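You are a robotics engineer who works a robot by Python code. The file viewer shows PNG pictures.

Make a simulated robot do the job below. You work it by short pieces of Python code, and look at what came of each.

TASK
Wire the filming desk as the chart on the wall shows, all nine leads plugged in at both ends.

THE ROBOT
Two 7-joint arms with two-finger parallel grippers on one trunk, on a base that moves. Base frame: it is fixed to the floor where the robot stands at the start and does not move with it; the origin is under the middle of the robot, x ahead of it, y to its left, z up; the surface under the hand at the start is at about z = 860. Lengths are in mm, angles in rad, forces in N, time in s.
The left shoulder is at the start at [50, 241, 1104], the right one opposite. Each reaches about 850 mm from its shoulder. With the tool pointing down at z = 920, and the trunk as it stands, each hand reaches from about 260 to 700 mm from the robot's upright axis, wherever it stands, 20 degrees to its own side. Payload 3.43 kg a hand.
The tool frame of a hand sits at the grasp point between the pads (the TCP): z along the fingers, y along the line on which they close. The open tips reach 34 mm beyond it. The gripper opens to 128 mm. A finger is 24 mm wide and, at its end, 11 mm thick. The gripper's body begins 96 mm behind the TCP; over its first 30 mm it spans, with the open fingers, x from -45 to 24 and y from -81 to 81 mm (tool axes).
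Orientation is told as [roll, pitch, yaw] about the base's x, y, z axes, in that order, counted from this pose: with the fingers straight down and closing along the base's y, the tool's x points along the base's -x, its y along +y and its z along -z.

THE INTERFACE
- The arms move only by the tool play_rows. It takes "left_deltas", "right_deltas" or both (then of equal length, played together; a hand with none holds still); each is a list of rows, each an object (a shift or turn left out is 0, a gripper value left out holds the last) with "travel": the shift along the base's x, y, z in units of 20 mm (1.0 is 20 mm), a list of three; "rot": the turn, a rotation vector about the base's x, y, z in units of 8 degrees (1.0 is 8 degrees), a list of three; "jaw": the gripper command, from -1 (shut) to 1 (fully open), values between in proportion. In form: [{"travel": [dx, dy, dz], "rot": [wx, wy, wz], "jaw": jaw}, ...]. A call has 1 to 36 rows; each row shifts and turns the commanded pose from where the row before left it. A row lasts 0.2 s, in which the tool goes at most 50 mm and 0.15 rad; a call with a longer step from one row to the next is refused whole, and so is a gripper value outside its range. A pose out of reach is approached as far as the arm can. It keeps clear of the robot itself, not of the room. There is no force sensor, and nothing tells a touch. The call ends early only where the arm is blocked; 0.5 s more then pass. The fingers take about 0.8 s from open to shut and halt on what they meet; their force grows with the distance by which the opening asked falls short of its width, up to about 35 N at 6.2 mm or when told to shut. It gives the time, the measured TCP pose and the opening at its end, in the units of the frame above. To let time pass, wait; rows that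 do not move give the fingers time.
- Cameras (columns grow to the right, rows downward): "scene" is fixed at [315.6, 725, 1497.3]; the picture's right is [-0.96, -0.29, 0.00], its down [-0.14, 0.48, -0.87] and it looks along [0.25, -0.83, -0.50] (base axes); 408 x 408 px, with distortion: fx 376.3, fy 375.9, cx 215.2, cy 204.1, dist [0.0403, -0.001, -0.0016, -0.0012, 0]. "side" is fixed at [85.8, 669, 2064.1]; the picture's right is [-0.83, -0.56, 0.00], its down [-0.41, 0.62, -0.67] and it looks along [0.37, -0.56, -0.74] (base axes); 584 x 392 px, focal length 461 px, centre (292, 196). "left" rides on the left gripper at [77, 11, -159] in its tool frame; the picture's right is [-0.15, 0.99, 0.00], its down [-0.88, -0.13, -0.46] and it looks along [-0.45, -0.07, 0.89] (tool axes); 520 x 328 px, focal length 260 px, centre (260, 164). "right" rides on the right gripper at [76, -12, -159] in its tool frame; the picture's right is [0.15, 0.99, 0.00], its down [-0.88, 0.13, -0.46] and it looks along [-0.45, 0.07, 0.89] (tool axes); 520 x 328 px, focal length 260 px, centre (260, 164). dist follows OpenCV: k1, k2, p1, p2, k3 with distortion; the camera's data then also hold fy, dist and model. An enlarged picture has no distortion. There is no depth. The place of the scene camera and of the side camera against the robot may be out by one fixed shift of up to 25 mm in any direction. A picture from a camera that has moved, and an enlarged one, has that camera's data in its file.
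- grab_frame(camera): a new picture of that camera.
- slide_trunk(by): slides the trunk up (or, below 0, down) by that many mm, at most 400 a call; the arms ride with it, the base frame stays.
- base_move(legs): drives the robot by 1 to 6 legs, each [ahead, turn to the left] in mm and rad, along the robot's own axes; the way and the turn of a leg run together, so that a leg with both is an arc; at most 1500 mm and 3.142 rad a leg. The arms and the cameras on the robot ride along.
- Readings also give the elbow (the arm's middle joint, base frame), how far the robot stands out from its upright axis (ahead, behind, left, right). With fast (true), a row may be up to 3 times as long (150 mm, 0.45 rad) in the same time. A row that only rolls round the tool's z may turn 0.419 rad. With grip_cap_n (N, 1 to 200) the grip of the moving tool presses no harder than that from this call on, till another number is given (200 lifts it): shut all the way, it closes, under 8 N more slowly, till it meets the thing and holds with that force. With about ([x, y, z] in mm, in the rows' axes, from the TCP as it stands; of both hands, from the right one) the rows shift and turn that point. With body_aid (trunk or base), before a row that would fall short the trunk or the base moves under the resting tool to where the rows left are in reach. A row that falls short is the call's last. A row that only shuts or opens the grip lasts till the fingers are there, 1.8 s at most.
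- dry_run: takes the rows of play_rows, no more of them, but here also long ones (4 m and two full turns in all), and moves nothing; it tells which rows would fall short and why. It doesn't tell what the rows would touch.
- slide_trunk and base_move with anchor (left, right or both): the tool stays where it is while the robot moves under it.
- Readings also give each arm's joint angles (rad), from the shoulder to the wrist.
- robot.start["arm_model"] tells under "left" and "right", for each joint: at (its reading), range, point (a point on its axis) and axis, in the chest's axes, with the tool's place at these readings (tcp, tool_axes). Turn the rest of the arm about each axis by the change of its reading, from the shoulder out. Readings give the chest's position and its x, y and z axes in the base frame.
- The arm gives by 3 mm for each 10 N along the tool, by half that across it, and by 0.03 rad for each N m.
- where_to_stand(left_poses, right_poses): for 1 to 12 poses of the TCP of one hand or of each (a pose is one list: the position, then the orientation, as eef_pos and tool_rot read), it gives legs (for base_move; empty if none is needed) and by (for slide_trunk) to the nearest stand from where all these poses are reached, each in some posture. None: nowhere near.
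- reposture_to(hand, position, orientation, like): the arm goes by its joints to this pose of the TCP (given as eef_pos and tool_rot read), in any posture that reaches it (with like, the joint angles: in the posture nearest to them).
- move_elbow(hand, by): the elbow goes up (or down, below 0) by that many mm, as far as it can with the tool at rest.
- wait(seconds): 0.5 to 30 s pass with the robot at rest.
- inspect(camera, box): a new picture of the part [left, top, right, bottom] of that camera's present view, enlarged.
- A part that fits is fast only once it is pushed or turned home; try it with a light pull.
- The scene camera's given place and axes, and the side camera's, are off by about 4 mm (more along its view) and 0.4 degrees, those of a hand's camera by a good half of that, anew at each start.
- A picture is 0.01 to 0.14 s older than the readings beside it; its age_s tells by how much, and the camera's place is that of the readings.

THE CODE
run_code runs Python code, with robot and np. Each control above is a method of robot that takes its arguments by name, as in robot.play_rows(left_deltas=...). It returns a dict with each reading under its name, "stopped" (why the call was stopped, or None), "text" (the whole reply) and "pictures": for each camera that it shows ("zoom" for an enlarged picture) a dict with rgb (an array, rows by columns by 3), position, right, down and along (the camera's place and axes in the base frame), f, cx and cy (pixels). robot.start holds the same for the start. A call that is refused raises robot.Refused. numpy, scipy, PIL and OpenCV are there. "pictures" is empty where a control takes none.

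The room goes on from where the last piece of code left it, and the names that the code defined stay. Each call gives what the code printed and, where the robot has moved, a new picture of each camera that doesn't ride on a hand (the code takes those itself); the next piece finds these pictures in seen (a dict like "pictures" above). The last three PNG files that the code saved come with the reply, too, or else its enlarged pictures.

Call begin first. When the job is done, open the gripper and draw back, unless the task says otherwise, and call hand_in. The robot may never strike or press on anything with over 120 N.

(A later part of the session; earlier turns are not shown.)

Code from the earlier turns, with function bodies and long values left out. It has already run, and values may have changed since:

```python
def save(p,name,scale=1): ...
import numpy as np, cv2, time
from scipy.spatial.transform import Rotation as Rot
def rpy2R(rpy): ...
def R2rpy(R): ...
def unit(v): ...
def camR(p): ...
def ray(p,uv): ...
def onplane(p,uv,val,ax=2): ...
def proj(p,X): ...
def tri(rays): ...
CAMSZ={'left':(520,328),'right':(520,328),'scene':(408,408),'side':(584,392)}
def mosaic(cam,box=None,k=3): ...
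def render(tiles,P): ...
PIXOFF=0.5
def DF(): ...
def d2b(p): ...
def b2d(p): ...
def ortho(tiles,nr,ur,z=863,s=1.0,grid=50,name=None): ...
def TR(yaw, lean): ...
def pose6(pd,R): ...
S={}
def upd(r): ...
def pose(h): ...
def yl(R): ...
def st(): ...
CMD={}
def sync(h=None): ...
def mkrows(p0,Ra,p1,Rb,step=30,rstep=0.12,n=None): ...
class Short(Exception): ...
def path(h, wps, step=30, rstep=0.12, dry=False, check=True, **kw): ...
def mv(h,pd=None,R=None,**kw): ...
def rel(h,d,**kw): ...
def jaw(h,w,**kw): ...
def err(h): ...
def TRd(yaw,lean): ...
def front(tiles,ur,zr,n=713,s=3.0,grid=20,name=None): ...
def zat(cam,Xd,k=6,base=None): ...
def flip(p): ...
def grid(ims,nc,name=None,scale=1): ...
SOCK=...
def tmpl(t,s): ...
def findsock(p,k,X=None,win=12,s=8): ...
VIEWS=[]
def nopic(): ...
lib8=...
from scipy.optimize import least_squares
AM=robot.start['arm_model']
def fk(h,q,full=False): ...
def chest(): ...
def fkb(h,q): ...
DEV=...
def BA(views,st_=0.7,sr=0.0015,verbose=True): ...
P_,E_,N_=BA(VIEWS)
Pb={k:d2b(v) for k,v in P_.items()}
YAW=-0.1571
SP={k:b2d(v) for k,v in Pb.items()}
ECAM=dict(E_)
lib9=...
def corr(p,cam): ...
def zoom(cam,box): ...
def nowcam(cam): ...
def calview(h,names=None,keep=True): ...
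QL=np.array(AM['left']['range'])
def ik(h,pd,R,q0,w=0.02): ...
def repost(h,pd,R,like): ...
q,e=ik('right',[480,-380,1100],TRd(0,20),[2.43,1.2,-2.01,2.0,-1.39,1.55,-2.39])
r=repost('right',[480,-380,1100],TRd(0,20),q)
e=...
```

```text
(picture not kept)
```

```python
lib10=r'''
def pnp(v,st_=0.6,sr=0.001):
    e=ECAM[v['h']]; R0_=v['R']@Rot.from_rotvec(e[3:]*1e-3).as_matrix(); p0=v['pos']+v['R']@e[:3]
    def f(x):
        Rc=Rot.from_rotvec(x[3:]*1e-3).as_matrix()@R0_; pc=p0+x[:3]; r=[]
        for k,o in v['obs'].items():
            c=Rc.T@(d2b(SP[k])-pc); s=0.06/c[2]+0.0001; r+=[(c[0]/c[2]-o[0])/s,(c[1]/c[2]-o[1])/s]
        return np.r_[r,x[:3]/st_,x[3:]*1e-3/sr]
    s=least_squares(f,np.zeros(6),loss='soft_l1',f_scale=2); x=s.x
    return p0+x[:3],Rot.from_rotvec(x[3:]*1e-3).as_matrix()@R0_,x,abs(f(x)[:-6]).max() if v['obs'] else 0
def mounts():
    M={}
    for h in('left','right'):
        ts=[];Rs=[]
        for v in VIEWS:
            if v['h']!=h: continue
            e=ECAM[h]; Rc=v['R']@Rot.from_rotvec(e[3:]*1e-3).as_matrix(); pc=v['pos']+v['R']@e[:3]; p,R=v['tool']
            ts.append(R.T@(pc-p)); Rs.append(R.T@Rc)
        M[h]=(np.mean(ts,0),Rot.from_matrix(Rs).mean().as_matrix())
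    return M
def cam2tool(h,pc,Rc):
    t,Rm=MOUNT[h]; R=Rc@Rm.T; return pc-R@t,R
'''
exec(lib10)
P_,E_,N_=BA([v for v in VIEWS if v['h'] in('left','right')]); ECAM.update(E_); SP.update(P_); MOUNT=mounts(); print(MOUNT)
def probe(h,names):
    v=calview(h,names,keep=False); pc,Rc,x,m=pnp(v); p,R=cam2tool(h,pc,Rc)
    print('vis',b2d(p-CMD[h][0]),np.degrees(b2d(Rot.from_matrix(R@CMD[h][1].T).as_rotvec())),'read',err(h)[0],len(v['obs']),round(m,1),S['clock'],S['chest position'])
h='right'; nm=['monin','monout','recvid','recpow','recdat','drive']
mv(h,[600,-363,960],TRd(0,20)); probe(h,nm)
upd(robot.wait(seconds=1)); probe(h,nm)
for d in [(0,0,0),(0,0,0),(0,1,0),(0,1,0),(0,1,0),(0,-1,0),(0,-1,0),(0,0,1),(0,0,1),(0,0,-1),(0,0,-1),(5,0,0),(5,0,0),(5,0,0),(-5,0,0)]:
    rel(h,d); print(d,end=' '); probe(h,nm)
nopic()
```

```text
mic [714.2  363.17 900.66]; mixin [714.03 290.23 900.7 ]; mixout [714.   246.28 900.7 ]; camsnd [713.92 181.4  900.7 ]; camvid [713.86 138.49 900.72]; campow [713.79  95.57 900.72]; v8 [713.69  33.67 900.72]; v24 [713.66  -6.26 900.71]; v12 [713.63 -46.21 900.69]; v5 [713.59 -86.16 900.69]; monin [ 713.56 -160.13  900.67]; monpow [ 713.5  -206.1   900.66]; monout [ 713.44 -252.06  900.68]; recvid [ 713.47 -320.11  900.6 ]; recpow [ 713.41 -363.17  900.59]; recdat [ 713.36 -406.22  900.59]; drive [ 713.35 -473.34  900.54]; 
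E {'left': array([-2.16,  2.99, -1.98, -1.59, -1.66, -0.  ]), 'right': array([-0.04, -3.21,  0.02,  0.29,  0.75, -2.58])} rms 0.24585873550986165 max 1.9399650875601138 N std [0.44 0.5  0.45 1.02 0.45 0.88]
{'left': (array([  73.82,    9.07, -161.85]), array([[-0.15, -0.88, -0.45],
       [ 0.99, -0.13, -0.07],
       [ 0.  , -0.46,  0.89]])), 'right': (array([  78.57,  -11.24, -158.11]), array([[ 0.15, -0.88, -0.45],
       [ 0.99,  0.13,  0.07],
       [ 0.  , -0.46,  0.89]]))}
vis [ 0.45 -2.51 -4.29] [ 0.07 -0.14  0.05] read [ 0.19 -2.6  -4.1 ] 4 0.5 68.5 [77.2, -11.9, 1103.3]
vis [ 0.15 -2.38 -3.52] [ 0.02 -0.23  0.02] read [-0.01 -2.63 -3.8 ] 4 0.5 69.5 [77.3, -11.9, 1103.3]
(0, 0, 0) vis [ 0.13 -2.42 -3.51] [ 0.03 -0.23  0.01] read [ 0.01 -2.73 -3.8 ] 4 0.5 69.7 [77.3, -11.9, 1103.3]
(0, 0, 0) vis [ 0.14 -2.45 -3.51] [ 0.03 -0.22  0.01] read [ 0.01 -2.73 -3.8 ] 4 0.5 70.0 [77.3, -11.9, 1103.3]
(0, 1, 0) vis [-0.45 -2.59 -3.73] [ 0.07 -0.24  0.  ] read [ 0.33 -1.25 -4.2 ] 4 0.5 70.4 [77.3, -11.9, 1103.3]
(0, 1, 0) vis [ 0.07 -2.16 -2.78] [ 0.06 -0.22  0.02] read [ 0.59 -1.4  -4.  ] 4 0.5 70.8 [77.3, -11.8, 1103.3]
(0, 1, 0) vis [-0.53 -2.27 -3.53] [ 0.05 -0.34  0.02] read [-0.49 -1.96 -3.9 ] 4 0.6 71.3 [77.3, -11.9, 1103.3]
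(0, -1, 0) vis [ 0.41 -2.67 -3.36] [ 0.05 -0.18  0.02] read [ 0.54 -3.63 -4.2 ] 4 0.5 71.9 [77.3, -11.9, 1103.3]
(0, -1, 0) vis [ 0.4  -1.71 -3.42] [ 0.05 -0.18  0.  ] read [ 0.54 -2.63 -4.2 ] 4 0.5 72.2 [77.3, -11.9, 1103.3]
(0, 0, 1) vis [ 0.39 -1.94 -3.36] [ 0.09 -0.31  0.03] read [ 1.68 -2.15 -3.  ] 4 0.7 72.9 [77.3, -11.9, 1103.8]
(0, 0, 1) vis [-0.15 -2.33 -3.13] [ 0.07 -0.31  0.07] read [-0.25 -2.76 -4.2 ] 4 0.4 73.4 [77.3, -11.9, 1103.8]
(0, 0, -1) vis [-0.12 -2.35 -2.01] [ 0.07 -0.32  0.07] read [-0.15 -2.74 -3.1 ] 4 0.4 73.7 [77.3, -11.9, 1103.8]
(0, 0, -1) vis [-0.1  -2.31 -3.  ] [ 0.08 -0.37  0.03] read [-0.31 -1.05 -2.6 ] 4 0.5 74.2 [77.3, -11.9, 1103.8]
(5, 0, 0) vis [-0.3  -2.88 -2.56] [ 0.05 -0.26  0.02] read [-0.35 -2.99 -2.8 ] 4 1.0 74.9 [77.2, -11.9, 1103.8]
(5, 0, 0) vis [ 0.06 -2.69 -4.31] [ 0.03 -0.15 -0.04] read [-0.61 -2.24 -5.4 ] 3 0.6 75.5 [77.3, -11.9, 1103.8]
(5, 0, 0) vis [-0.07 -1.75 -3.75] [ 0.1  -0.21 -0.04] read [ 0.35 -1.5  -4.6 ] 3 0.7 76.1 [77.3, -11.9, 1103.8]
(-5, 0, 0) vis [ 0.44 -1.99 -3.9 ] [ 0.13 -0.31 -0.08] read [-0.44 -2.01 -4.9 ] 3 0.8 76.6 [77.1, -11.9, 1103.8]
at 77 s; pictures: scene, side, n.png
```

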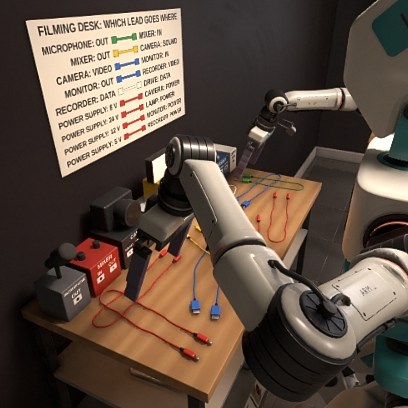

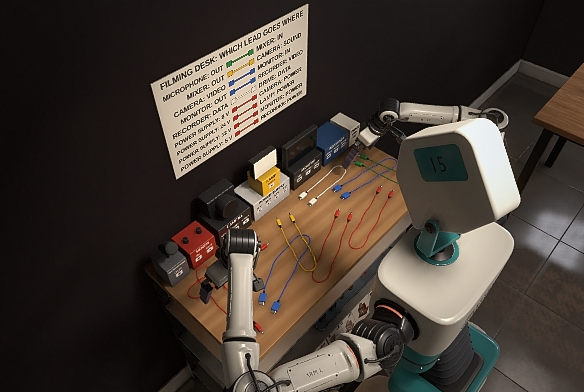

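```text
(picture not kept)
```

```python
def W(t=0.6): upd(robot.wait(seconds=t))
CMD['right']=(CMD['right'][0]+d2b([0,-2.3,-3.4]),CMD['right'][1])
nm=['monout','recvid','recpow','recdat']
for d in [(0,0,0),(2,0,0),(2,0,0),(2,0,0),(2,0,0),(2,0,0),(0,.5,0),(0,.5,0),(0,-.5,0),(0,-.5,0),(0,0,.5),(0,0,.5),(0,0,-.5),(0,0,-.5),(-10,0,0),(10,0,0),(-10,0,0),(10,0,0)]:
    rel(h,d); W(1.0); print(d,end=' '); probe(h,nm)
W(3); probe(h,nm)
nopic()
```

```text
(0, 0, 0) vis [ 0.49  0.31 -0.71] [ 0.13 -0.24 -0.05] read [-0.34  0.3  -1.7 ] 3 0.9 77.9 [77.3, -11.9, 1103.8]
(2, 0, 0) vis [0.51 0.18 0.16] [ 0.09 -0.37  0.04] read [-0.93 -0.29  0.9 ] 3 0.7 79.4 [77.3, -11.9, 1103.8]
(2, 0, 0) vis [-0.51 -0.09  0.53] [ 0.06 -0.32 -0.05] read [-0.27  0.14 -0.3 ] 3 0.5 80.8 [77.3, -11.9, 1103.8]
(2, 0, 0) vis [-0.74  0.27  0.41] [ 0.1  -0.26  0.05] read [-0.58  1.01  0.2 ] 3 0.6 82.4 [77.3, -11.9, 1103.8]
(2, 0, 0) vis [-0.48  0.3   0.42] [ 0.09 -0.24  0.01] read [-1.01  0.04  0.1 ] 3 0.4 83.8 [77.3, -11.9, 1103.8]
(2, 0, 0) vis [-0.33 -0.81  0.41] [ 0.12 -0.25  0.06] read [ 0.26 -1.46  1.  ] 3 0.7 85.4 [77.3, -11.9, 1103.8]
(0, 0.5, 0) vis [-0.34 -1.35  0.42] [ 0.13 -0.25  0.05] read [ 0.26 -1.96  1.  ] 3 0.7 86.7 [77.3, -11.9, 1103.8]
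(0, 0.5, 0) vis [-0.39 -0.35  0.7 ] [ 0.09 -0.29 -0.02] read [-0.15 -0.5  -0.7 ] 3 0.7 88.1 [77.3, -11.9, 1103.8]
(0, -0.5, 0) vis [-0.37  0.12  0.7 ] [ 0.09 -0.3  -0.02] read [-0.15 -0.   -0.7 ] 3 0.6 89.4 [77.3, -11.9, 1103.8]
(0, -0.5, 0) vis [-0.38  0.63  0.7 ] [ 0.09 -0.3  -0.02] read [-0.15  0.5  -0.7 ] 3 0.6 90.7 [77.3, -11.9, 1103.8]
(0, 0, 0.5) vis [ 0.25 -0.26  0.01] [ 0.02 -0.28 -0.  ] read [ 0.57  0.41 -1.3 ] 3 0.4 92.1 [77.3, -11.9, 1103.8]
(0, 0, 0.5) vis [-0.42 -0.83  0.31] [ 0.08 -0.3   0.05] read [-0.9  -1.14  0.4 ] 3 0.6 93.5 [77.3, -11.9, 1103.8]
(0, 0, -0.5) vis [-0.43 -0.79  0.81] [ 0.07 -0.3   0.05] read [-0.92 -1.04  0.9 ] 3 0.7 94.8 [77.3, -11.9, 1103.8]
(0, 0, -0.5) vis [-0.71 -0.71  0.64] [ 0.12 -0.24 -0.06] read [-0.57 -1.29  1.  ] 3 0.9 96.2 [77.3, -11.9, 1103.8]
(-10, 0, 0) vis [ 0.21 -0.47 -0.17] [ 0.01 -0.31 -0.02] read [-0.09 -0.67  0.1 ] 3 0.9 97.8 [77.3, -11.9, 1103.8]
(10, 0, 0) vis [-0.63 -0.25  0.36] [ 0.08 -0.23  0.01] read [ 0.08 -0.28  0.6 ] 3 0.4 99.5 [77.3, -11.9, 1103.8]
(-10, 0, 0) vis [-0.05 -0.26 -0.22] [ 0.12 -0.32  0.04] read [-0.45 -0.32  0.6 ] 3 0.6 101.0 [77.3, -11.9, 1103.8]
(10, 0, 0) vis [-0.44 -0.02 -0.12] [ 0.03 -0.32 -0.02] read [-0.49  0.75 -0.1 ] 3 0.6 102.6 [77.3, -11.9, 1103.8]
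vis [-0.45 -0.05 -0.12] [ 0.03 -0.32 -0.03] read [-0.49  0.75 -0.1 ] 3 0.6 105.6 [77.3, -11.9, 1103.8]
at 106 s; pictures: scene, side, n.png
```

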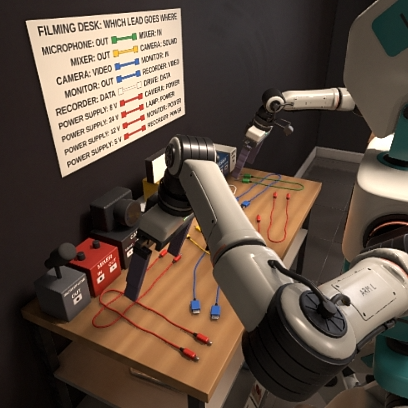

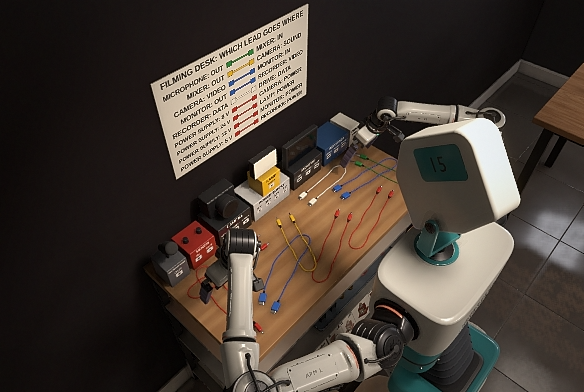

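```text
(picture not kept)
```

```python
jaw('right',30); jaw('left',30)
mv('left',[480,330,1120],TRd(0,20)); mv('right',[560,-100,1080],TRd(30,55))
st()
sc=mosaic('scene',[20,110,290,330],k=3)
def sideview(tiles,nr,zr,u,s=2.0,grid=20,name=None):
    zs=zr[1]-(np.arange(int((zr[1]-zr[0])*s))+.5)/s; ns=nr[1]-(np.arange(int((nr[1]-nr[0])*s))+.5)/s
    Z,N=np.meshgrid(zs,ns,indexing='ij')
    im=render(tiles,d2b(np.stack([N,np.full_like(Z,u),Z],-1))).copy()
    for z in range(int(np.ceil(zr[0]/grid))*grid,int(zr[1]),grid):
        y=int((zr[1]-z)*s); cv2.putText(im,str(z),(0,y+4),0,0.35,(0,255,255),1)
        for n in range(int(np.ceil(nr[0]/grid))*grid,int(nr[1]),grid): cv2.drawMarker(im,(int((nr[1]-n)*s),y),(0,255,255),cv2.MARKER_CROSS,3,1)
    for n in range(int(np.ceil(nr[0]/grid))*grid,int(nr[1]),grid): cv2.putText(im,str(n),(int((nr[1]-n)*s)-10,im.shape[0]-3),0,0.35,(0,255,255),1)
    if name: save(im,name)
    return im
gam=lambda im,g=0.6:(255*(np.asarray(im)/255.)**g).astype(np.uint8)
grid([gam(sideview(sc,(660,840),(850,1110),u)) for u in (363,138,-25,-206)],4,'a.png')
save(gam(flip(nowcam('right'))),'b.png',2)
```

```text
left d [ 479.89  330.55 1115.4 ] yaw,lean,roll [-0.18 19.71  0.11] w 29.6 q [ 2.58  1.19 -1.92  1.97 -1.25  1.73 -2.38] elb [ 208.  524. 1211.]
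right d [ 558.98  -99.67 1078.5 ] yaw,lean,roll [30.15 55.23 -0.03] w 29.9 q [ 2.18  0.94 -1.8   2.28 -1.93  0.93 -2.09] elb [ 293. -481. 1210.]
clock 111.9 chest [79.1, -13.5, 1102.6] base [79.1, -12.7, -0.161] stopped None
at 112 s; pictures: scene, side, a.png, b.png
```

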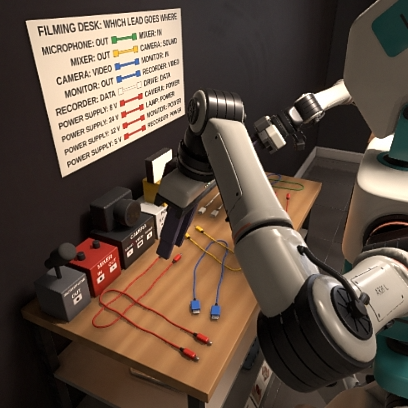

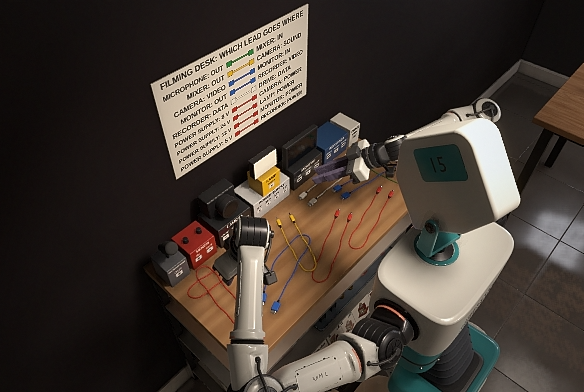

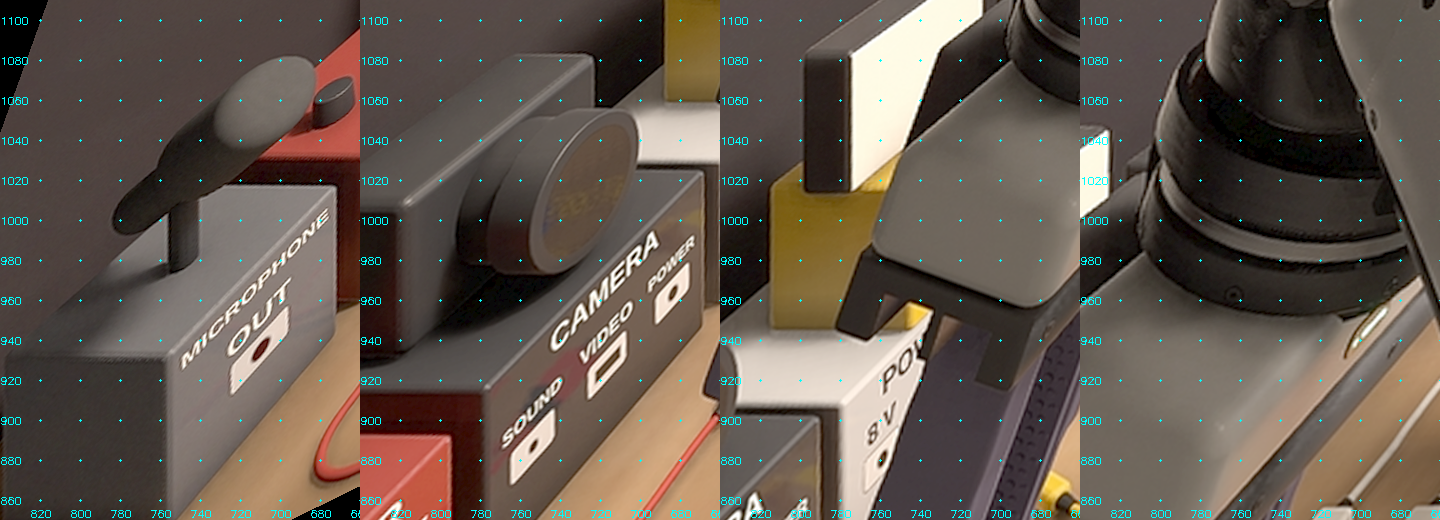

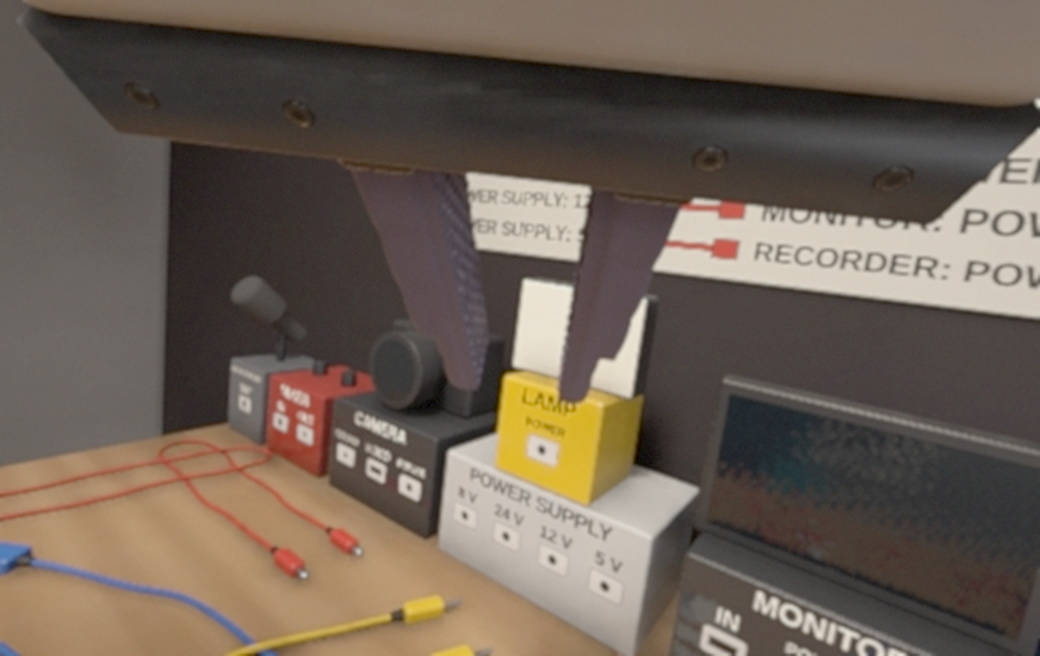

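```python
mv('left',[430,430,1200],TRd(0,20),check=False); mv('right',[560,-110,1030],TRd(10,45))
v=calview('right',['lamp','v8','v24','v12','v5','campow','monin']); print(list(v['obs']))
mv('right',[480,-380,1100],TRd(0,20))
for c in('scene','side'):
    base=nowcam(c); z=zat(c,SP['mixin'],5,base); sc_,Y,uv,im=findsock(z,'mixin',win=40); print(c,sc_,Y)
    o,d=ray(z,uv); X=d2b(SP['mixin']); sh=(X-o)-d*((X-o)@d); ECAM[c]=np.r_[camR(base).T@sh,0,0,0]
    v=calview(c); print(c,list(v['obs']))
    def f(e):
        Rc=v['R']@Rot.from_rotvec(e[3:]*1e-3).as_matrix(); pc=v['pos']+v['R']@e[:3]; r=[]
        for k,o in v['obs'].items():
            if k=='lamp': continue
            cc=Rc.T@(d2b(SP[k])-pc); r+=[(cc[0]/cc[2]-o[0])/1e-4,(cc[1]/cc[2]-o[1])/1e-4]
        return np.r_[r,e[:3]/15,e[3:]/7]
    s=least_squares(f,ECAM[c],loss='soft_l1'); ECAM[c]=s.x; print(s.x,f(s.x)); VIEWS.pop()
rays=[]
for v in VIEWS:
    if v['h'] in('left','right') and 'lamp' in v['obs']:
        vv=dict(v); vv['obs']={k:o for k,o in v['obs'].items() if k!='lamp'}; pc,Rc,x,m=pnp(vv); o=v['obs']['lamp']; rays.append((pc,unit(Rc@np.array([o[0],o[1],1]))))
for c in('scene','side'):
    z=zat(c,SP['lamp']); sc_,Y,uv,im=findsock(z,'lamp'); print(sc_,Y)
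    if sc_>.9: rays.append(ray(z,uv))
X,e=tri(rays); print(b2d(X),e); SP['lamp']=b2d(X)
print(err('left'),err('right')); nopic()
```

```text
['v8', 'v24', 'v12', 'v5', 'campow', 'monin']
scene 0.9846606850624084 [714.03 288.38 930.15]
scene ['mic', 'mixin', 'mixout', 'camsnd', 'camvid', 'monin', 'monpow', 'monout', 'recvid', 'recpow']
[  6.85  19.09 -10.79  -2.26  -0.68  -2.04] [ 0.12  0.93 -0.3  -0.45  0.02 -0.64  0.44  0.37 -0.15 -0.94 -1.28  1.38  0.13  0.93  0.65 -0.03  0.54 -0.02 -0.51 -1.52  0.46  1.27 -0.72 -0.32 -0.1  -0.29]
side 0.9759032726287842 [714.03 288.4  927.31]
side ['mic', 'mixin', 'camvid', 'campow', 'v8', 'v24', 'v12', 'v5', 'monin', 'monpow', 'monout', 'recvid', 'recpow', 'recdat', 'drive']
[-0.96 13.85  2.34 -2.31  2.29  1.03] [-0.76 -0.06  0.27 -0.32  0.28 -0.05  0.19 -0.13  0.39  0.18  0.05  0.09 -0.08  0.14  0.05  0.34 -0.07  0.05 -0.11  0.21 -0.25  0.39 -0.09 -0.13 -0.18 -0.1
  0.   -0.12  0.2  -0.51 -0.06  0.92  0.16 -0.33  0.33  0.15]
0 [722.06 -12.98 969.5 ]
0.2986055612564087 [722.06 -13.44 993.95]
[ 530.41  -36.13 1036.83] [0.0]
(array([ 1.94,  0.68, -4.7 ]), array([ 0.11,  0.29, -0.18])) (array([ 0.76, -2.49,  3.  ]), array([ 0.22, -0.34,  0.2 ]))
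at 117 s; pictures: scene, side, n.png
```

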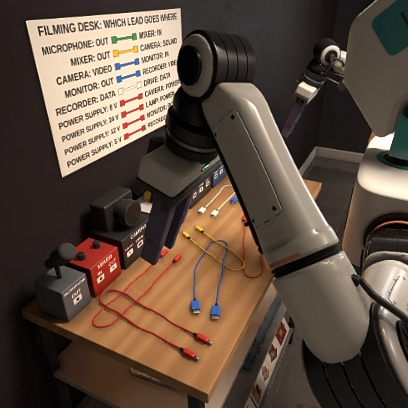

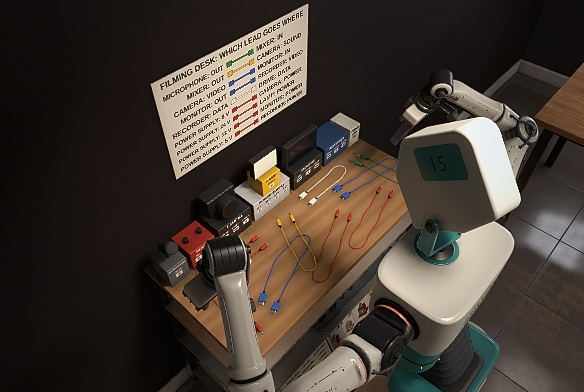

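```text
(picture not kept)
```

```python
SP['lamp']=np.array([722.,-25.5,982])
lib11=r'''
from scipy.spatial import ConvexHull
from scipy.ndimage import map_coordinates, gaussian_filter1d
ZT=860.6
# L, W, H, rounding, pin length, pin width, pin height, chamfer
DIM={'r':np.array([26,13,13,3,10,5.5,5.5,1.2]),'y':np.array([26,13,13,3,14,3.5,3.5,.8]),'g':np.array([28,15,15,3,30,6.3,6.3,1.2]),'b':np.array([27,23,11,2.5,10,14,4.5,1.]),'w':np.array([27,19,10,2.5,11,12,4.5,1.])}
_k=np.arange(160)+.5; _z=1-2*_k/160; _a=np.pi*(1+5**.5)*_k
_D=np.stack([np.sqrt(1-_z**2)*np.cos(_a),np.sqrt(1-_z**2)*np.sin(_a),_z],1)
_D=np.vstack([_D]+[np.array([[sx*v[0],sy*v[1],sz*v[2]] for sx in(1,-1) for sy in(1,-1) for sz in(1,-1)]) for v in [unit(np.array(t)+1e-4) for t in [(1,0,0),(0,1,0),(0,0,1),(1,1,0),(1,0,1),(0,1,1),(2,1,0),(1,2,0),(2,0,1),(1,0,2),(0,2,1),(0,1,2)]]])
def bodypts(d): return np.sign(_D)*(d[:3]/2-d[3])+d[3]*_D-np.array([d[0]/2,0,0])
def pinpts(d,t):
    if t in 'ryg':
        a=np.linspace(0,2*np.pi,24,endpoint=False); c=np.stack([np.cos(a),np.sin(a)],1); rings=[(0,c*d[5]/2),(d[4]-d[7],c*d[5]/2),(d[4],c*(d[5]/2-d[7]))]
    else:
        c=np.array([[1,1],[1,-1],[-1,-1],[-1,1.]]); rings=[(0,c*d[5:7]/2),(d[4]-d[7],c*d[5:7]/2),(d[4],c*(d[5:7]/2-d[7]))]
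    return np.vstack([np.c_[np.full(len(r),x),r] for x,r in rings])
def hitbox(o,X,P,R,lo,hi):
    # does the segment from o to each X pass through the box (frame P,R)?
    a=(o-P)@R; b=(X-P)@R; d=b-a; d=np.where(abs(d)<1e-9,1e-9,d); t1=(np.array(lo)-a)/d; t2=(np.array(hi)-a)/d
    tn=np.minimum(t1,t2).max(1); tf=np.maximum(t1,t2).min(1); return (tn<tf)&(tf>0)&(tn<0.998)
def fingers(h,P=None,R=None,m=0.8):
    if P is None: P,R=pose(h)
    w=S[h+'_gripper_width']/2+0.5
    return [(P,R,[-12-m,w-m,-96],[12+m,w+12+m,34+m]),(P,R,[-12-m,-w-12-m,-96],[12+m,-w+m,34+m]),(P,R,[-14,w,-96],[14,w+19,5]),(P,R,[-14,-w-19,-96],[14,-w,5])]
def contour(p,X,sp):
    uv=proj(p,X); hv=ConvexHull(uv).vertices; a=hv; b=np.roll(hv,-1); L=np.linalg.norm(uv[b]-uv[a],axis=1); cs=np.r_[0,np.cumsum(L)]
    s=np.arange(sp/2,cs[-1],sp); i=np.searchsorted(cs,s)-1; w=(s-cs[i])/L[i]; T=(uv[b]-uv[a])[i]/L[i,None]
    return a[i],b[i],w,np.stack([T[:,1],-T[:,0]],1)
def chroma(im,t):
    im=im.astype(np.float32)+4; s=im.sum(-1); r,g,b=im[...,0]/s,im[...,1]/s,im[...,2]/s
    if t=='r': return (r-g-0.33)/0.12
    if t=='y': return (g-b-0.21)/0.06
    if t=='g': return (g-r-0.06)/0.1
    if t=='b': return (b-r-0.13)/0.12
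    if t=='w': return np.minimum((0.2-(r-b))/0.05,(s/3-95)/25)
def edges(p,t,part,Pp,Rp,d,rng,occ):
    M=bodypts(d) if part=='body' else pinpts(d,t); X=Pp+M@Rp.T; o=np.array(p['position']); pxmm=p['f']/np.linalg.norm(Pp-o)
    a,b,w,N=contour(p,X,max(2,pxmm*(0.9 if part=='body' else 0.6))); Xs=X[a]*(1-w[:,None])+X[b]*w[:,None]; uv=proj(p,Xs); ok=np.ones(len(a),bool)
    Cr=camR(p); Xo=Xs+(N[:,:1]*Cr[:,0]+N[:,1:]*Cr[:,1])*0.3
    for bx in occ: ok&=~hitbox(o,Xo,*bx)
    Ml=(Xs-Pp)@Rp
    if part=='pin':
        ok&=~hitbox(o,Xs,Pp,Rp,[-d[0],-d[1]/2,-d[2]/2],[0.3,d[1]/2,d[2]/2])&(Ml[:,0]>0.8)
    else:
        ok&=~hitbox(o,Xs,Pp,Rp,[0,-d[5]/2-.7,-d[6]/2-.7],[d[4]+.5,d[5]/2+.7,d[6]/2+.7])&~hitbox(o,Xs,Pp,Rp,[-d[0]-40,-4.7,-4.7],[-d[0],4.7,4.7])
    K=int(np.ceil(rng*pxmm))+3; ss=np.arange(-K,K+1,0.5); Q=uv[:,None,:]+ss[None,:,None]*N[:,None,:]-PIXOFF; H,W_=p['rgb'].shape[:2]
    ok&=(Q[...,0].min(1)>0)&(Q[...,0].max(1)<W_-1)&(Q[...,1].min(1)>0)&(Q[...,1].max(1)<H-1)
    prof=np.stack([map_coordinates(np.asarray(p['rgb'])[...,c].astype(np.float32),[Q[...,1],Q[...,0]],order=1,mode='nearest') for c in range(3)],-1)
    G=np.linalg.norm(gaussian_filter1d(np.sqrt(prof+4),2,axis=1,order=1),axis=-1)*2
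    if part=='body':
        c=np.clip(chroma(prof,t),-1,1); g=-gaussian_filter1d(c,2.5,axis=1,order=1)*2; sc=g*np.exp(-.5*(ss/(K*.9))**2); thr=0.12
    else:
        g=G; sc=np.minimum(g,1.2)*np.exp(-.5*(ss/(K*.55))**2); thr=0.2
    sc[:,:3]=0; sc[:,-3:]=0; j=sc.argmax(1); ar=np.arange(len(j)); ok&=g[ar,j]>thr
    # settle on the nearest peak of the plain colour gradient
    win=np.clip(j[:,None]+np.arange(-3,4),0,len(ss)-1); gw=G[ar[:,None],win]**4+1e-9; off=(ss[win]*gw).sum(1)/gw.sum(1)
    return dict(p=p,part=part,a=a[ok],b=b[ok],w=w[ok],N=N[ok],q=(uv+off[:,None]*N)[ok],pxmm=pxmm)
def plugR(yaw,pitch=0,roll=0): return Rot.from_euler('ZYX',[YAW+np.radians(yaw),-np.radians(pitch),np.radians(roll)]).as_matrix()
def plugA(R):
    y,p,r=Rot.from_matrix(DF().T@R).as_euler('ZYX',degrees=True); return np.array([y,-p,r])
def fitplug(pics,t,Pp,Rp,sig=(5,5,5,10,10,10),table=False,dims=False,occ=(),rngs=(4,2.5,1.5,1,.7,.5),pinw=0.7,pinfrom=1):
    d0=DIM[t].astype(float); d=d0.copy(); x=np.zeros(6+8); sig=np.array(sig,float); P0=np.array(Pp,float); R0_=Rp
    def cur(x):
        d=d0+(x[6:] if dims else 0)
        if t in 'ryg': d=d.copy(); d[6]=d[5]
        return P0+R0_@x[:3],R0_@Rot.from_rotvec(np.radians(x[3:6])).as_matrix(),d
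    for it,rng in enumerate(rngs):
        P,R,d=cur(x); E=[edges(p,t,part,P,R,d,rng,occ) for p in pics for part in (('body','pin') if it>=pinfrom and pinw>0 else ('body',))]
        def f(x,raw=False):
            P,R,d=cur(x); r=[]; MM={'body':bodypts(d),'pin':pinpts(d,t)}
            for e in E:
                M=MM[e['part']]; X=P+(M[e['a']]*(1-e['w'][:,None])+M[e['b']]*e['w'][:,None])@R.T
                rr=((proj(e['p'],X)-e['q'])*e['N']).sum(1)/e['pxmm']
                r.append(rr if raw else rr/max(0.12,rng*0.2)*(1 if e['part']=='body' else pinw))
            if raw: return r
            r=np.concatenate(r); r=np.sign(r)*np.sqrt(np.log1p(r*r))*0.7
            pr=list(x[:6]/sig)+list(x[6:]/np.array([3,3,3,1,3,1,1,.4]))
            if table: pr+=[(P[2]-d[2]/2-ZT)/table,R[2,0]/0.003,R[2,1]/0.003]
            return np.r_[r,pr]
        x=least_squares(f,x,diff_step=None,x_scale=1.0,max_nfev=25).x
    P,R,d=cur(x); rr=f(x,True)
    return dict(P=P,R=R,d=d,t=t,E=E,q=[(len(r),round(float(np.median(abs(r))),2) if len(r) else None) for r in rr])
def overlay(p,F,marks=(),crop=None,g=0.75,fl=None):
    sc=2; im=cv2.resize(gam(p['rgb'],g),None,fx=sc,fy=sc,interpolation=cv2.INTER_CUBIC)
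    if F is not None:
        for M,c in((bodypts(F['d']),(0,255,255)),(pinpts(F['d'],F['t']),(0,255,0))):
            X=F['P']+M@F['R'].T; a,b,w,N=contour(p,X,4); uv=proj(p,X[a]*(1-w[:,None])+X[b]*w[:,None])*sc
            for q in uv.astype(int): cv2.rectangle(im,tuple(q-1),tuple(q),c,-1)
    for X in marks: cv2.drawMarker(im,tuple((proj(p,X)*sc).astype(int)),(255,0,255),cv2.MARKER_CROSS,14,1)
    if crop is not None:
        X,(w,h)=crop; k=p['f']*sc/np.linalg.norm(X-p['position']); c=proj(p,X)*sc; s=k/9.
        im=cv2.warpAffine(im,np.array([[s,0,c[0]-s*w*4.5],[0,s,c[1]-s*h*4.5]]),(int(w*9),int(h*9)),flags=cv2.INTER_LINEAR|cv2.WARP_INVERSE_MAP)
    if p.get('cam') in('left','right') and fl is not False: im=np.ascontiguousarray(im[::-1,::-1])
    return im
def lying(t,n,u,yaw):
    R=plugR(yaw); return d2b([n,u,ZT+DIM[t][2]/2])+R[:,0]*DIM[t][0]/2,R
def centre(F): return b2d(F['P']-F['R'][:,0]*F['d'][0]/2)
def gam(im,g=0.6): return (255*(np.asarray(im)/255.)**g).astype(np.uint8)
'''
exec(lib11)
jaw('left',128); jaw('right',128)
mv('left',[560,160,1010],TRd(-20,5),check=False); mv('right',[540,-190,1010],TRd(20,10),check=False); W(); st()
ims=[]
for t,n,u,y in [('r',619,115,-90),('y',657,13,-27),('b',494,245,120),('w',635,-134,90),('g',632,-390,10)]:
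    P,R=lying(t,n,u,y); pics=[zat(c,b2d(P),k) for c,k in(('left',4),('right',4),('scene',6),('side',6))]
    ims+=[overlay(p,dict(P=P,R=R,d=DIM[t],t=t),crop=(P,(56,40))) for p in pics]
grid(ims,4,'a.png',0.7)
```

```text
left d [ 558.35  161.85 1009.3 ] yaw,lean,roll [-20.22   4.81  -0.06] w 127.6 q [ 2.2   0.6  -1.99  1.67 -1.11  1.43 -2.55] elb [ 348.  402. 1258.]
right d [ 540.45 -189.17 1011.2 ] yaw,lean,roll [19.94 10.03  0.  ] w 128.0 q [ 2.13  0.79 -1.83  1.85 -1.27  1.48 -2.47] elb [ 328. -446. 1223.]
clock 125.1 chest [77.2, -12.3, 1103.6] base [79.1, -12.7, -0.161] stopped None
at 125 s; pictures: scene, side, a.png
```

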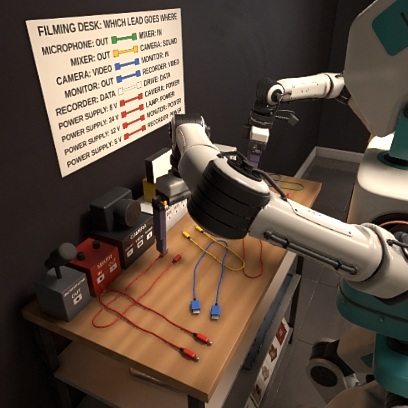

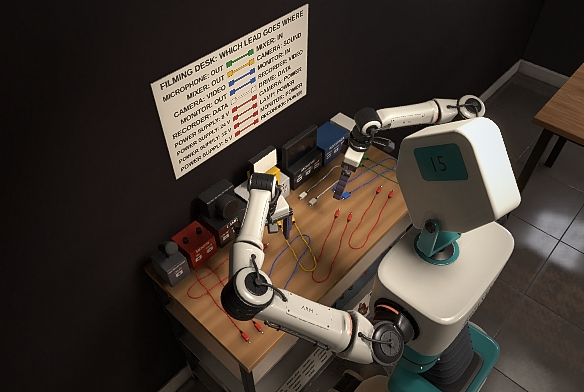

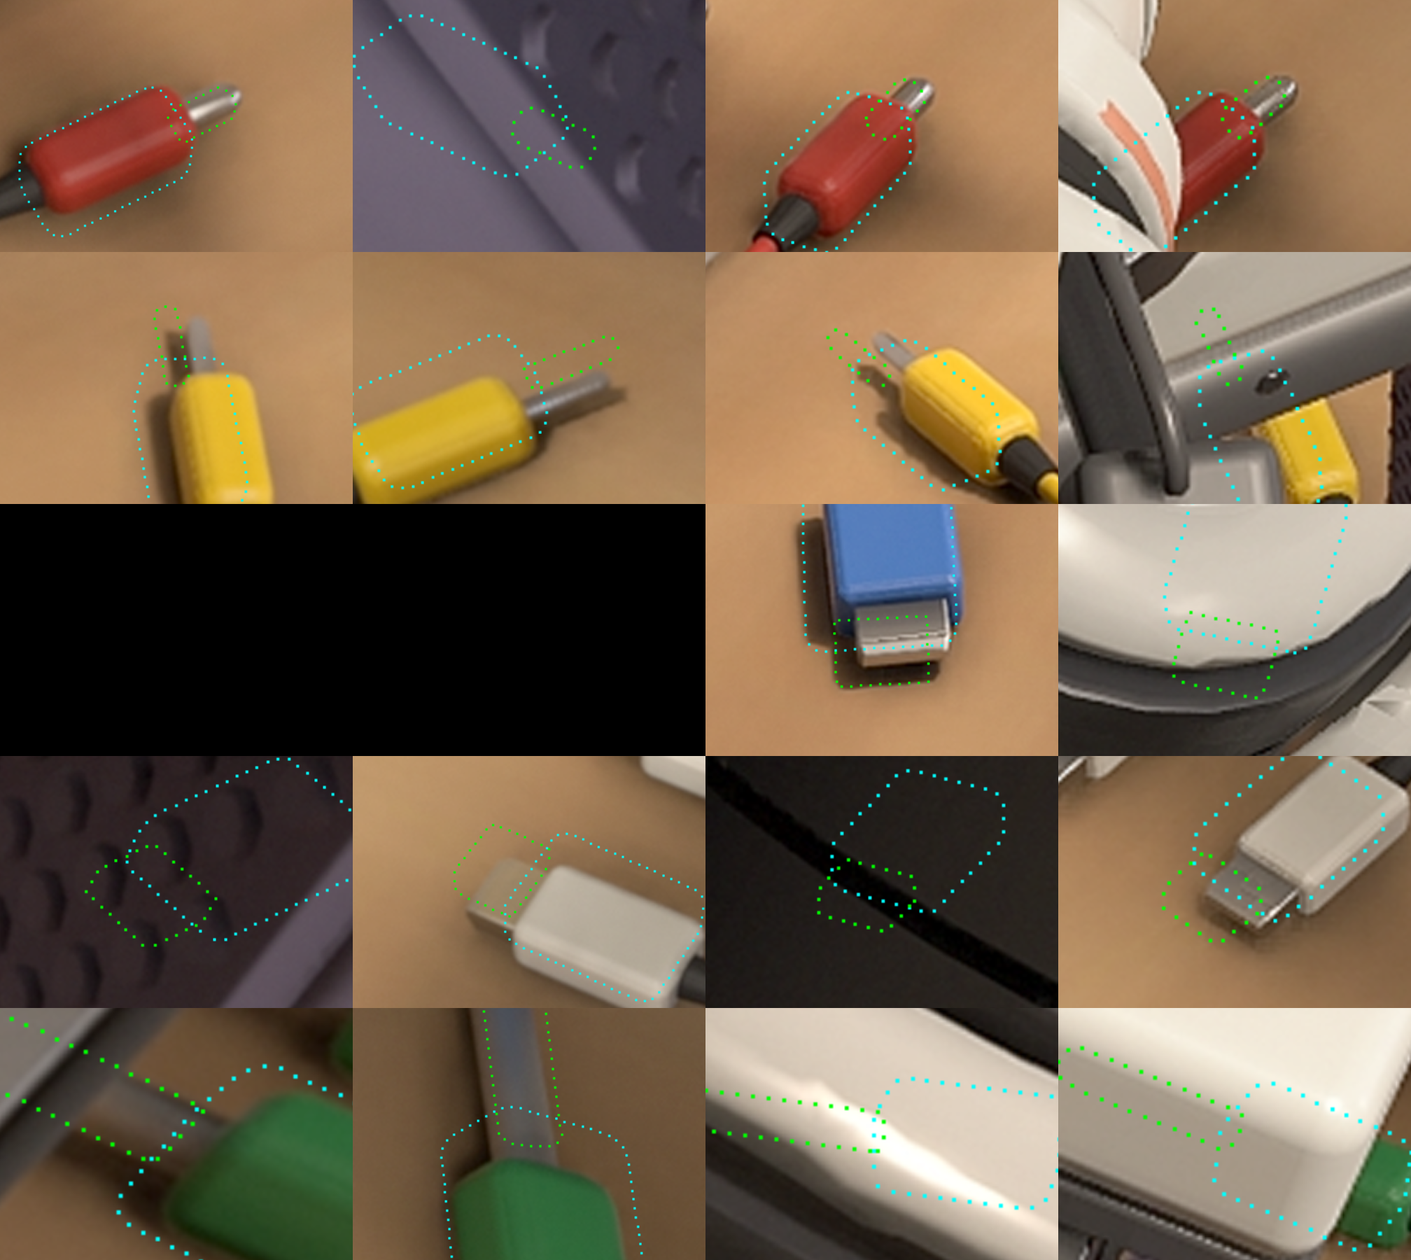

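```python
lib12=r'''
from scipy.optimize import minimize
def blob(p,t,P,R,maxd=30):
    c=P-R[:,0]*DIM[t][0]/2; pxmm=p['f']/np.linalg.norm(c-p['position']); m=(chroma(cv2.GaussianBlur(np.asarray(p['rgb']),(0,0),1),t)>0).astype(np.uint8)
    k=int(pxmm*1.5)|1; m=cv2.morphologyEx(m,cv2.MORPH_CLOSE,cv2.getStructuringElement(cv2.MORPH_ELLIPSE,(k,k)))
    k=int(pxmm*7)|1; m=cv2.morphologyEx(m,cv2.MORPH_OPEN,cv2.getStructuringElement(cv2.MORPH_ELLIPSE,(k,k)))
    n,lab,stt,cen=cv2.connectedComponentsWithStats(m); uv=proj(p,c); best=None
    for i in range(1,n):
        dd=np.linalg.norm(cen[i]-uv)/pxmm
        if stt[i,4]>70*pxmm**2 and dd<maxd and (best is None or dd<best[0]): best=(dd,i)
    if best is None: return None
    return (lab==best[1]).astype(np.uint8),cen[best[1]]+.5
def coarse(p,t,n,u,yaw,dyaw=20):
    P,R=lying(t,n,u,yaw); b=blob(p,t,P,R)
    if b is None: return None
    m,cen=b; c=b2d(onplane(p,cen,ZT+DIM[t][2]/2)); M=bodypts(DIM[t]); best=[]
    for y in np.arange(yaw-dyaw,yaw+dyaw+1,2.):
        P,R=lying(t,c[0],c[1],y); uv=proj(p,P+M@R.T)-.5; s=np.zeros_like(m); cv2.fillConvexPoly(s,cv2.convexHull((uv*16).astype(np.int32)),1,shift=4)
        best.append(((s&m).sum()/(s|m).sum(),y))
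    iou,y=max(best); return c[0],c[1],y,iou
def fixcam(h,pics,names=None):
    v=calview(h,names,keep=False); pc,Rc,x,m=pnp(v)
    for p in pics:
        p['position']=pc; p['right'],p['down'],p['along']=Rc.T
    return list(v['obs']),round(m,1)
def near(u,k=5): return sorted([s for s in SOCK if s!='lamp'],key=lambda s:abs(SP[s][1]-u))[:k]
'''
exec(lib12)
DIM['r']=np.array([26,11.5,11.5,2.5,10,5.3,5.3,1.5]); DIM['y']=np.array([24,11.5,11.5,2.5,14,3.5,3.5,.8]); DIM['g']=np.array([27,14,14,2.5,30,6.3,6.3,1.2]); DIM['b']=np.array([26,21,10.5,2,10,14,4.5,1.]); DIM['w']=np.array([26,17,9,2,11,12,4.5,1.])
TG={'r':(621,114,-90),'y':(652,11,-27),'b':(568,-234,82),'w':(631,-135,90),'g':(627,-390,10)}
PV={t:[] for t in TG}
def gather(h,pd,y,l,ts):
    mv(h,pd,TRd(y,l),check=False); W(); pics=[]
    for t in ts:
        P,R=lying(t,*TG[t]); dist=np.linalg.norm(P-nowcam(h)['position']); z=zat(h,b2d(P),float(np.clip(dist/70,2.5,6))); PV[t].append(z); pics.append(z)
    print(h,fixcam(h,pics,near(pd[1],8)))
mv('right',[480,-380,1100],TRd(0,20),check=False)
gather('left',[610,75,960],-10,10,'ry'); gather('left',[600,170,950],-50,30,'ry'); gather('left',[630,0,950],30,30,'ry'); gather('left',[650,70,1000],0,0,'ry')
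mv('left',[480,330,1100],TRd(0,20),check=False)
gather('right',[620,-180,960],0,10,'bw'); gather('right',[600,-200,950],35,30,'bw'); gather('right',[600,-160,960],-35,30,'bw')
gather('right',[620,-390,960],0,10,'g'); gather('right',[630,-370,950],-50,30,'g'); gather('right',[650,-400,980],-90,20,'g')
mv('right',[480,-380,1100],TRd(0,20),check=False)
ims=[]
for t in TG:
    for c in('scene','side'):
        z=zat(c,b2d(lying(t,*TG[t])[0]),6)
        cc=coarse(z,t,*TG[t])
        if cc and cc[3]>.75: PV[t].append(z)
    cs=[coarse(p,t,*TG[t]) for p in PV[t]]; print(t,[None if c is None else np.round(c,1) for c in cs])
    good=[p for p,c in zip(PV[t],cs) if c and c[3]>.65]; c=np.median([c for c in cs if c and c[3]>.65],0)
    F=fitplug(good,t,*lying(t,*c[:3]),dims=True,sig=(5,5,5,1,1,10),rngs=(3,2,1.5,1,.7,.5,.5)); print(centre(F),plugA(F['R']),F['d'],F['q'],'table',F['P'][2]-F['d'][2]/2); PV[t+'F']=F
    o=[overlay(p,F,crop=(F['P'],(60,44))) for p in good[:4]]; ims+=o+[o[0]*0]*(4-len(o))
grid(ims,4,'a.png',0.7)
```

```text
left (['campow', 'v8', 'camvid', 'mixout'], np.float64(0.5))
left (['camvid', 'campow', 'mixout', 'mixin', 'v8', 'v24'], np.float64(0.8))
left (['v24', 'v8', 'v5', 'campow', 'camvid', 'monin', 'camsnd'], np.float64(0.5))
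left (['campow', 'v8', 'camvid', 'v24'], np.float64(1.2))
right (['monin', 'monpow', 'monout', 'v5'], np.float64(0.9))
right (['monpow', 'monin', 'v5', 'recvid', 'v12'], np.float64(0.3))
right (['monin', 'monpow', 'v5', 'monout', 'v12', 'v24', 'recvid'], np.float64(0.7))
right (['recdat', 'recpow', 'recvid', 'drive'], np.float64(0.4))
right (['recpow', 'recdat', 'recvid', 'drive', 'monout'], np.float64(0.7))
right (['recdat', 'recpow', 'drive', 'recvid'], np.float64(0.7))
r [array([622.1, 113. , -78. ,   0.5]), array([619.5, 109.6, -88. ,   0.7]), array([ 618.8,  115.3, -102. ,    0.8]), array([619.5, 113.2, -92. ,   0.9]), array([618.9, 110.5, -88. ,   0.8])]
[618.92 112.72 866.59] [-91.63  -0.17   0.23] [27.1  11.72 11.9   4.06  8.95  5.41  5.41  1.36] [(65, 0.05), (18, 0.15), (61, 0.04), (31, 0.13), (78, 0.05), (36, 0.12), (61, 0.11), (11, 0.26)] table 860.6040277996152
y [array([652.4,   9.1, -29. ,   0.9]), array([652.8,   8.8, -31. ,   0.9]), array([651.1,   9.8, -33. ,   0.9]), array([651.3,   9.8, -27. ,   0.9]), array([652.8,   8.3, -31. ,   0.8])]
[651.06   9.87 866.79] [-27.38   0.23   0.23] [26.36 11.76 11.72  3.77 14.01  3.49  3.49  1.05] [(66, 0.05), (30, 0.06), (59, 0.12), (21, 0.03), (72, 0.07), (38, 0.17), (70, 0.08), (42, 0.07), (49, 0.11), (16, 0.13)] table 860.9795414225864
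b [array([ 564.5, -236.4,   82. ,    0.9]), array([ 564.7, -235.9,   80. ,    0.9]), array([ 564.3, -237.5,   82. ,    0.8]), array([ 565.1, -238.4,   88. ,    0.8])]
[ 564.53 -235.86  866.5 ] [79.96 -1.53 -0.25] [26.85 20.01 11.05  2.98  9.28 14.09  4.12  1.39] [(100, 0.05), (58, 0.09), (95, 0.02), (47, 0.06), (88, 0.04), (49, 0.09), (61, 0.32), (24, 0.59)] table 860.6121563357781
w [array([ 631.2, -136.6,   92. ,    1. ]), array([ 631.8, -134.5,   88. ,    0.9]), array([ 631.5, -137.7,   94. ,    0.9]), array([ 631.4, -139.6,   92. ,    0.9])]
[ 630.78 -137.36  866.13] [91.29 -0.35 -0.25] [26.79 15.92  9.68  2.49  9.07 12.38  3.72  1.32] [(82, 0.04), (46, 0.05), (74, 0.03), (36, 0.04), (82, 0.02), (43, 0.1), (57, 0.17), (22, 0.19)] table 861.2036542750383
g [array([ 628. , -390.9,   10. ,    0.8]), array([ 627.1, -390.9,    4. ,    0.8]), array([ 627. , -391.1,   10. ,    0.9]), array([ 627.7, -391.5,   22. ,    0.8])]
[ 627.35 -391.03  867.52] [11.56 -0.21  0.48] [26.92 13.84 13.7   4.09 29.88  6.27  6.27  1.56] [(77, 0.05), (80, 0.03), (79, 0.09), (92, 0.06), (82, 0.07), (110, 0.08), (56, 0.12), (47, 0.27)] table 860.6225749236539
at 159 s; pictures: scene, side, a.png
```

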